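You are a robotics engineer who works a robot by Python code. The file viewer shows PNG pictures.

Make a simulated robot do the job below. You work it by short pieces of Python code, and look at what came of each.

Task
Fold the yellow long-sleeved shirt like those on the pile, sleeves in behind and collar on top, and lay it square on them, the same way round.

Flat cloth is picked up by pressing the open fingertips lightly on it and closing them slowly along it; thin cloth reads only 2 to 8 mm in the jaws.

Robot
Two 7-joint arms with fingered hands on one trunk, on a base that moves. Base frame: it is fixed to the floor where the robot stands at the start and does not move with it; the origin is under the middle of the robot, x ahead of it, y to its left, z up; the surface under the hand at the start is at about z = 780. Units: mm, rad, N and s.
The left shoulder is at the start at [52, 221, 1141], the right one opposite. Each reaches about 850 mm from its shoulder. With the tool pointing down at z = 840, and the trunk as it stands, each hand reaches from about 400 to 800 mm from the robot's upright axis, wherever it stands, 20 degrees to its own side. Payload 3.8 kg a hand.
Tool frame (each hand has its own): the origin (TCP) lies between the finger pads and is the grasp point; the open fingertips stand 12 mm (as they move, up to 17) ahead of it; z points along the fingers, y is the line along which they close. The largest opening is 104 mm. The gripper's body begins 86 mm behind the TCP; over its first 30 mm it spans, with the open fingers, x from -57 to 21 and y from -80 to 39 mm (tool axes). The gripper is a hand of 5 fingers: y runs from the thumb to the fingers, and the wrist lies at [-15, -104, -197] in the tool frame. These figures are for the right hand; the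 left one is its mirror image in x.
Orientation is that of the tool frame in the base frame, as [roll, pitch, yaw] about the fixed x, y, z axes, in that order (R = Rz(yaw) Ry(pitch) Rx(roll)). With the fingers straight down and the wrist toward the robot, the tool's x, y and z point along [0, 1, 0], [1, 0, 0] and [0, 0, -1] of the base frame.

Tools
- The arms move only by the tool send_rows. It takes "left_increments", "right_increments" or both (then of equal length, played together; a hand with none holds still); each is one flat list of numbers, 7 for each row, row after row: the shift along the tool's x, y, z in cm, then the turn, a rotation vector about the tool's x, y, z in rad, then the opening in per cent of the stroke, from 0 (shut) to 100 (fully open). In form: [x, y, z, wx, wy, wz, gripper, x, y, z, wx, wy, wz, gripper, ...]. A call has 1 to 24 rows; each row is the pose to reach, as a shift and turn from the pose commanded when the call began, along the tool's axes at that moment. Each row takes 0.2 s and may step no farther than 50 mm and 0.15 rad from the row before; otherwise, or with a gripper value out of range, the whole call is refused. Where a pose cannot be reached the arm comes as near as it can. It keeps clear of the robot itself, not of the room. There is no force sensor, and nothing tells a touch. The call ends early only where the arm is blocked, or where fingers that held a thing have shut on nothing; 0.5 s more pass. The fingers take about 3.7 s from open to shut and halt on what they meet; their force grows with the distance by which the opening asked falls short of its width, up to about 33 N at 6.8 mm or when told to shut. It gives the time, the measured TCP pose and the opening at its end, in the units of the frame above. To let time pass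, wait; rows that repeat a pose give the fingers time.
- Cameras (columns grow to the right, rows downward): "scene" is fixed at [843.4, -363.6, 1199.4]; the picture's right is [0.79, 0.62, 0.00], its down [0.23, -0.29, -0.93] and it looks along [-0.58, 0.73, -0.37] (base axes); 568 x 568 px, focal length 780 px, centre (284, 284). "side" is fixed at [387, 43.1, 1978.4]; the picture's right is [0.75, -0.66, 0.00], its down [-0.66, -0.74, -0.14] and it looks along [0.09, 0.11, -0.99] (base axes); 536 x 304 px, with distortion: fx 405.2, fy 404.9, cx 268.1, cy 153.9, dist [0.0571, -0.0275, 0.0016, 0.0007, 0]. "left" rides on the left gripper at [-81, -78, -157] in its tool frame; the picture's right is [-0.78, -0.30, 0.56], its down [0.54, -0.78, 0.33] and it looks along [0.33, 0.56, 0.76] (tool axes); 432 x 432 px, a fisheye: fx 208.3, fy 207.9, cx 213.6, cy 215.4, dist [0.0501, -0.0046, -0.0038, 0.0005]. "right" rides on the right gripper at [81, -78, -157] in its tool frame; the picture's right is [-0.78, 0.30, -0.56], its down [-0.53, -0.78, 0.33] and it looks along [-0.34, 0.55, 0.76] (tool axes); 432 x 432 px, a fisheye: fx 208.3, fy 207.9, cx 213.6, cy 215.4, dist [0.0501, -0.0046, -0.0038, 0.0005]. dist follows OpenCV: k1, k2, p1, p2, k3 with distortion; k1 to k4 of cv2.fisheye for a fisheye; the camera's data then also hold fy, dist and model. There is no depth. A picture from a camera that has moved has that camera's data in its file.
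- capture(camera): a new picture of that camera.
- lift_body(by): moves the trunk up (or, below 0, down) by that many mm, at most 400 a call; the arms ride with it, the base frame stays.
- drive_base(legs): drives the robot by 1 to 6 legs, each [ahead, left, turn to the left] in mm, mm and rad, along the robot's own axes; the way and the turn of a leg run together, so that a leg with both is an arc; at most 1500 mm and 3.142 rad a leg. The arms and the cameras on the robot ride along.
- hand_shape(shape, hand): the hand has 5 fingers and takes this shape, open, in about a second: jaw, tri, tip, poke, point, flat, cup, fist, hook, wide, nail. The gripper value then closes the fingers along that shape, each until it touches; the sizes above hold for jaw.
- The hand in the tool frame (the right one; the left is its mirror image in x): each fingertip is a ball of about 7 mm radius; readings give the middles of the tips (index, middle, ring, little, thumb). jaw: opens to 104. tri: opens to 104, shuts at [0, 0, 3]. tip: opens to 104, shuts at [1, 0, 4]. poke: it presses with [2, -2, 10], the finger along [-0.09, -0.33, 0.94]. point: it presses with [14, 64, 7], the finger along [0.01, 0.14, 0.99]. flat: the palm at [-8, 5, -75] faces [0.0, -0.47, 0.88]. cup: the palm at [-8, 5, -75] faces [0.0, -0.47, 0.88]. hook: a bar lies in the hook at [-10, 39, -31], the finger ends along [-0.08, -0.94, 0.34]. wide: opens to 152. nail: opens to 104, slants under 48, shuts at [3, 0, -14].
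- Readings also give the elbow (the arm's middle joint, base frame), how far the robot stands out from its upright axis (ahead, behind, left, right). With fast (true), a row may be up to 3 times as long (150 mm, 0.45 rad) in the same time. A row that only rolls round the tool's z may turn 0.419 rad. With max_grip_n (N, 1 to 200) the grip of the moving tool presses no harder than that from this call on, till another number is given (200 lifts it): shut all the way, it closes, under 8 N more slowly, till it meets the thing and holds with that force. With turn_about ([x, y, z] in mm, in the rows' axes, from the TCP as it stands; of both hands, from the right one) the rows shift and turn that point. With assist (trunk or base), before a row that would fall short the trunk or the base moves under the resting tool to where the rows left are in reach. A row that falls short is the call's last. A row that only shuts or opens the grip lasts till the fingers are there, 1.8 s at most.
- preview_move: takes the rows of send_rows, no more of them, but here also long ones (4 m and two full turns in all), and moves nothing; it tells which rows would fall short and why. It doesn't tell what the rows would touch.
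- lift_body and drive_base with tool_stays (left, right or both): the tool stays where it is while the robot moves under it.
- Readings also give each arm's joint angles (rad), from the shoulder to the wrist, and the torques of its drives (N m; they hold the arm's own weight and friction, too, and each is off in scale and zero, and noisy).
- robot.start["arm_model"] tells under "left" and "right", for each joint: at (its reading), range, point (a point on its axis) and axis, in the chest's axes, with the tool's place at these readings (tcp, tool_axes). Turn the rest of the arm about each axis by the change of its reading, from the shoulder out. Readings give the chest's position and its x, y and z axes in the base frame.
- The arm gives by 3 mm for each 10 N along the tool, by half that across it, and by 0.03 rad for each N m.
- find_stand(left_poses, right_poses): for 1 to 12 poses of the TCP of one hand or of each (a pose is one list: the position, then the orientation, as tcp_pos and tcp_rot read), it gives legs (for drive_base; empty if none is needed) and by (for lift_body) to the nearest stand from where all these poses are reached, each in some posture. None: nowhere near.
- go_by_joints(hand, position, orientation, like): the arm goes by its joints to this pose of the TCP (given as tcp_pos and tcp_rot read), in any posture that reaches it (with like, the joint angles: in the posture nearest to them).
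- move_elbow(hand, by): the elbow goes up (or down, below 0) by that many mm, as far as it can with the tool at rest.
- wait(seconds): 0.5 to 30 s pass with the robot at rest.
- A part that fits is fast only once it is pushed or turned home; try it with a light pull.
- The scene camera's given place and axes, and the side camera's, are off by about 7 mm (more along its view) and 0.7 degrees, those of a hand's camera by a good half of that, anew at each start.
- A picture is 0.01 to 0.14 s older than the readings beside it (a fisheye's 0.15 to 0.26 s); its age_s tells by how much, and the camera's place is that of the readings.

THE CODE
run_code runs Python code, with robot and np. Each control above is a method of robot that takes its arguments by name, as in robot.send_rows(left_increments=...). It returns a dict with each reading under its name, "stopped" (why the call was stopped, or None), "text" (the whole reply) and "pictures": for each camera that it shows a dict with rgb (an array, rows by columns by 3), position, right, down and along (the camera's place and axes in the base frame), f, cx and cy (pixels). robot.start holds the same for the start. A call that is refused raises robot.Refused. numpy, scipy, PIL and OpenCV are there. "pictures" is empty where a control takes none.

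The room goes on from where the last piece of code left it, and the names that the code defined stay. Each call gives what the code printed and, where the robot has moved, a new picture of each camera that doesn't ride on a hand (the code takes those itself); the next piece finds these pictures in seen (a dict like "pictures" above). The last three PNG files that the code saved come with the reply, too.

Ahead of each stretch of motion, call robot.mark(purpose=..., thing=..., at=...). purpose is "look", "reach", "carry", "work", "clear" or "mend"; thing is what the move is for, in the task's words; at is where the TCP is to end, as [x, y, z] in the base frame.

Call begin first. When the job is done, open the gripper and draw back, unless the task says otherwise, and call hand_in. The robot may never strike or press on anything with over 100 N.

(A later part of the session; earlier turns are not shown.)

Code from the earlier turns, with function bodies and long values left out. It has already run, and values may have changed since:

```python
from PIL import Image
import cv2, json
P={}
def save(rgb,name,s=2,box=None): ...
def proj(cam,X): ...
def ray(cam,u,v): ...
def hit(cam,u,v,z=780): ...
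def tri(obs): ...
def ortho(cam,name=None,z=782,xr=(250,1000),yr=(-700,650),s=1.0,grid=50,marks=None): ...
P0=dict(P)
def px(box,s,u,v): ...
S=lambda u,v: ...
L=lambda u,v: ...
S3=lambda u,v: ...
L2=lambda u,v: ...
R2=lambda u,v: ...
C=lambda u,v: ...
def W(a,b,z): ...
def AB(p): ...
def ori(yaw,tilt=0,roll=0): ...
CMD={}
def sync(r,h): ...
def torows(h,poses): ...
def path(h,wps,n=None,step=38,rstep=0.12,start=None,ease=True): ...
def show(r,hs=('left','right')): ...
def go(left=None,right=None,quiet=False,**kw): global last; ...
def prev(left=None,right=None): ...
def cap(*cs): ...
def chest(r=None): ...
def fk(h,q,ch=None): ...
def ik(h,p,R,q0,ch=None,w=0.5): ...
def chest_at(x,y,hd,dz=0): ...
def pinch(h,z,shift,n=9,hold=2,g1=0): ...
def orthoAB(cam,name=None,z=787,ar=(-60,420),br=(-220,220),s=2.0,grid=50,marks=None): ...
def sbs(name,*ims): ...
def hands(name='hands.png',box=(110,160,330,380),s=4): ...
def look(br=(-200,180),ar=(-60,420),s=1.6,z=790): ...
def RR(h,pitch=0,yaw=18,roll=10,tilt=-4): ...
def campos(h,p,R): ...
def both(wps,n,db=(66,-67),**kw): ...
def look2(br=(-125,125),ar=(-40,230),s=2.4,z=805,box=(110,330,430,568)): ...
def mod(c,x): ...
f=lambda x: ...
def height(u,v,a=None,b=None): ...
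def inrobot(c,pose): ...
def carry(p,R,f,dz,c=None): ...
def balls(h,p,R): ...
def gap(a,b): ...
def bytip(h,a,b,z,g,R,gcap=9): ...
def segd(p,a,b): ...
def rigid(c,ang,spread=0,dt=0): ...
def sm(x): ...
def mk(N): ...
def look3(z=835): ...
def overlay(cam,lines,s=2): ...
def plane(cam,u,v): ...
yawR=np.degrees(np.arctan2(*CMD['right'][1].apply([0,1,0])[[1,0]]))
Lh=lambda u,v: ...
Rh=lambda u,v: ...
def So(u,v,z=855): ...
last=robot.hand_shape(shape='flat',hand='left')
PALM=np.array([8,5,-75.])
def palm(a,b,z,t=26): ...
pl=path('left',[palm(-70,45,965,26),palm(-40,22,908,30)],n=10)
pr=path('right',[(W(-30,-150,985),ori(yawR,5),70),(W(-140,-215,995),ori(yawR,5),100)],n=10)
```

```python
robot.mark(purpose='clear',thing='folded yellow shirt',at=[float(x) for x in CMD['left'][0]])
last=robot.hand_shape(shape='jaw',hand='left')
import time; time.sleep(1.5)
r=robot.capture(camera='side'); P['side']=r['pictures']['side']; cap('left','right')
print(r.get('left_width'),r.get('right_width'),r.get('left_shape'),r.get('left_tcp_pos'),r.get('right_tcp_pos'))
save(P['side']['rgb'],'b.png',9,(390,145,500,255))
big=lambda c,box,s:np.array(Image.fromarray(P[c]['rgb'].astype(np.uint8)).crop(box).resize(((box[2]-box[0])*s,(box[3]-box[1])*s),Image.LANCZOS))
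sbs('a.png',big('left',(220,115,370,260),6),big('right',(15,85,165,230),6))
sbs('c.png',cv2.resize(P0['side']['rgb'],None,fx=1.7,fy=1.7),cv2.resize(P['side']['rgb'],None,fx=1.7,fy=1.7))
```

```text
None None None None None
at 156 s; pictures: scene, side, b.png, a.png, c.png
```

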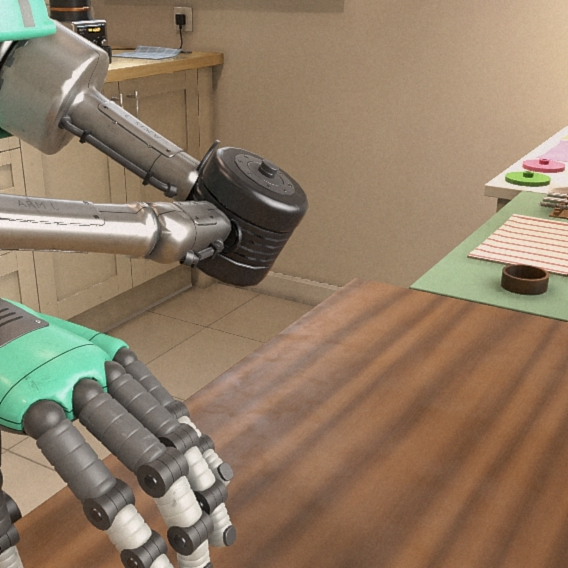

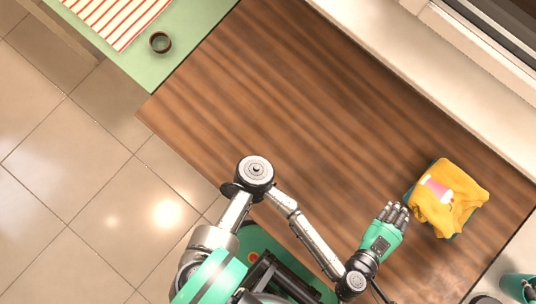

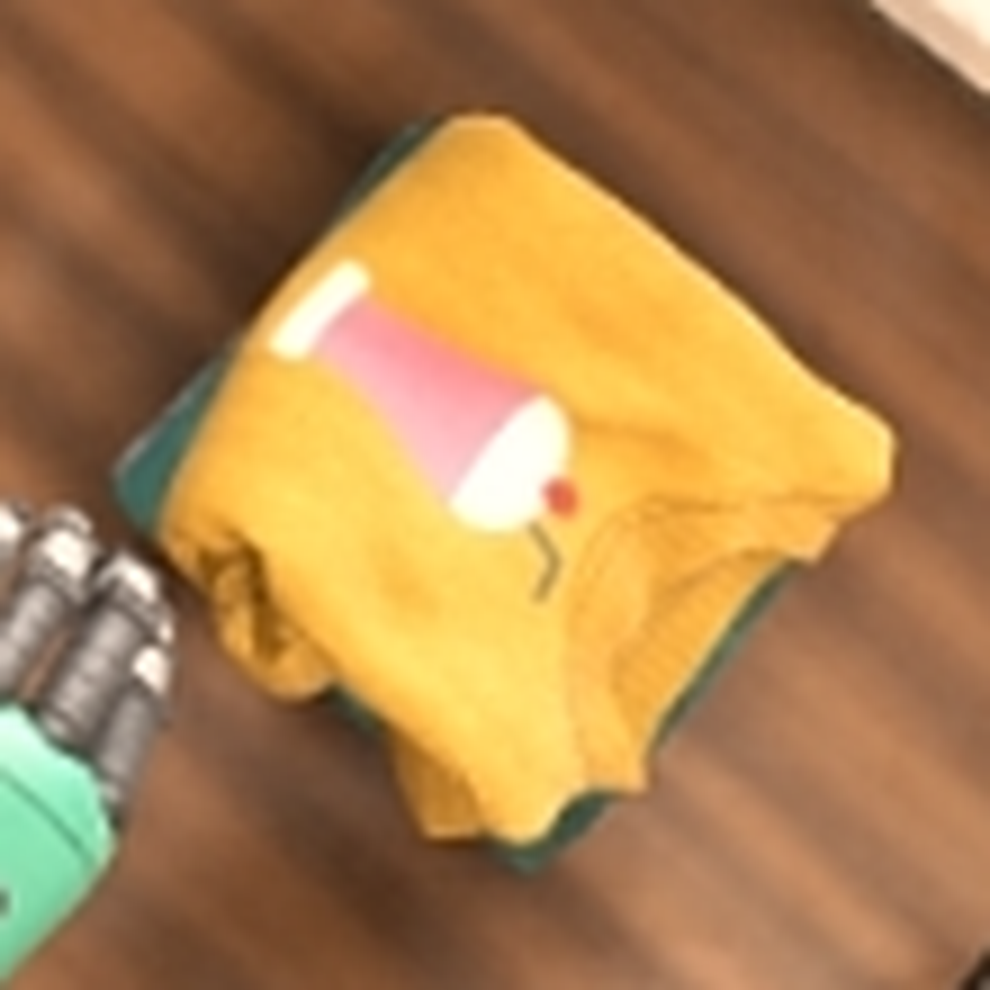

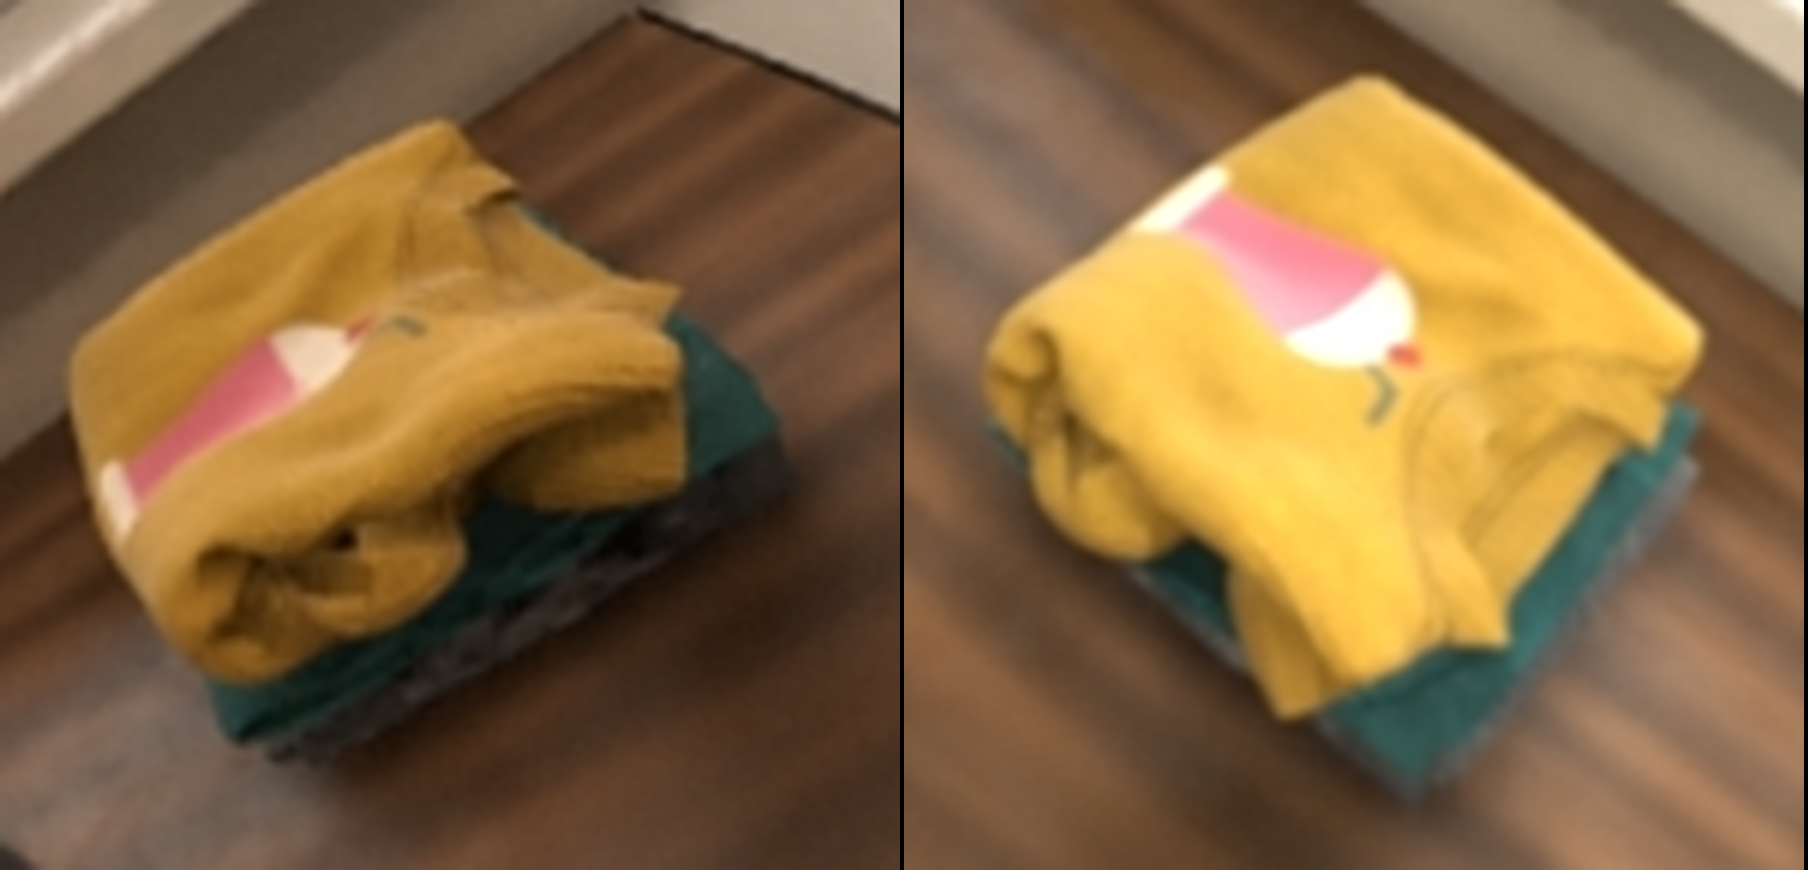

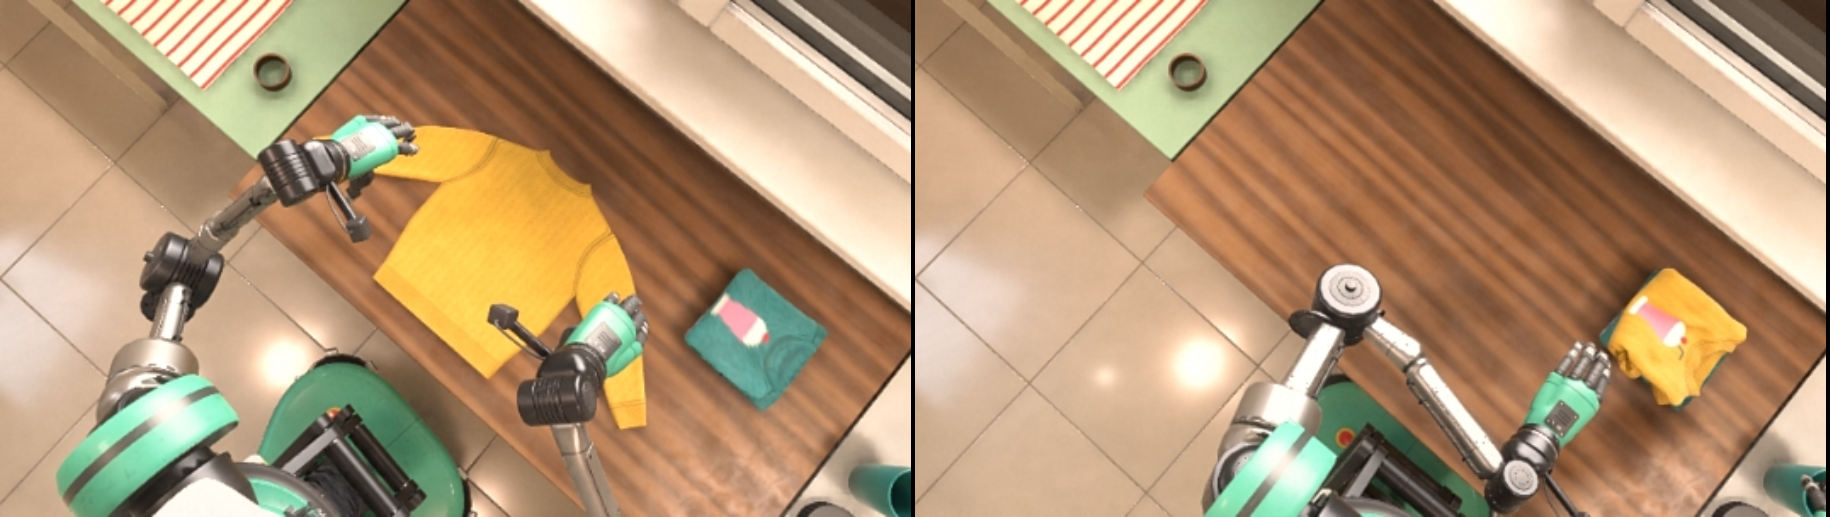

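Request:
hand_in()

```text
Handed in.
```

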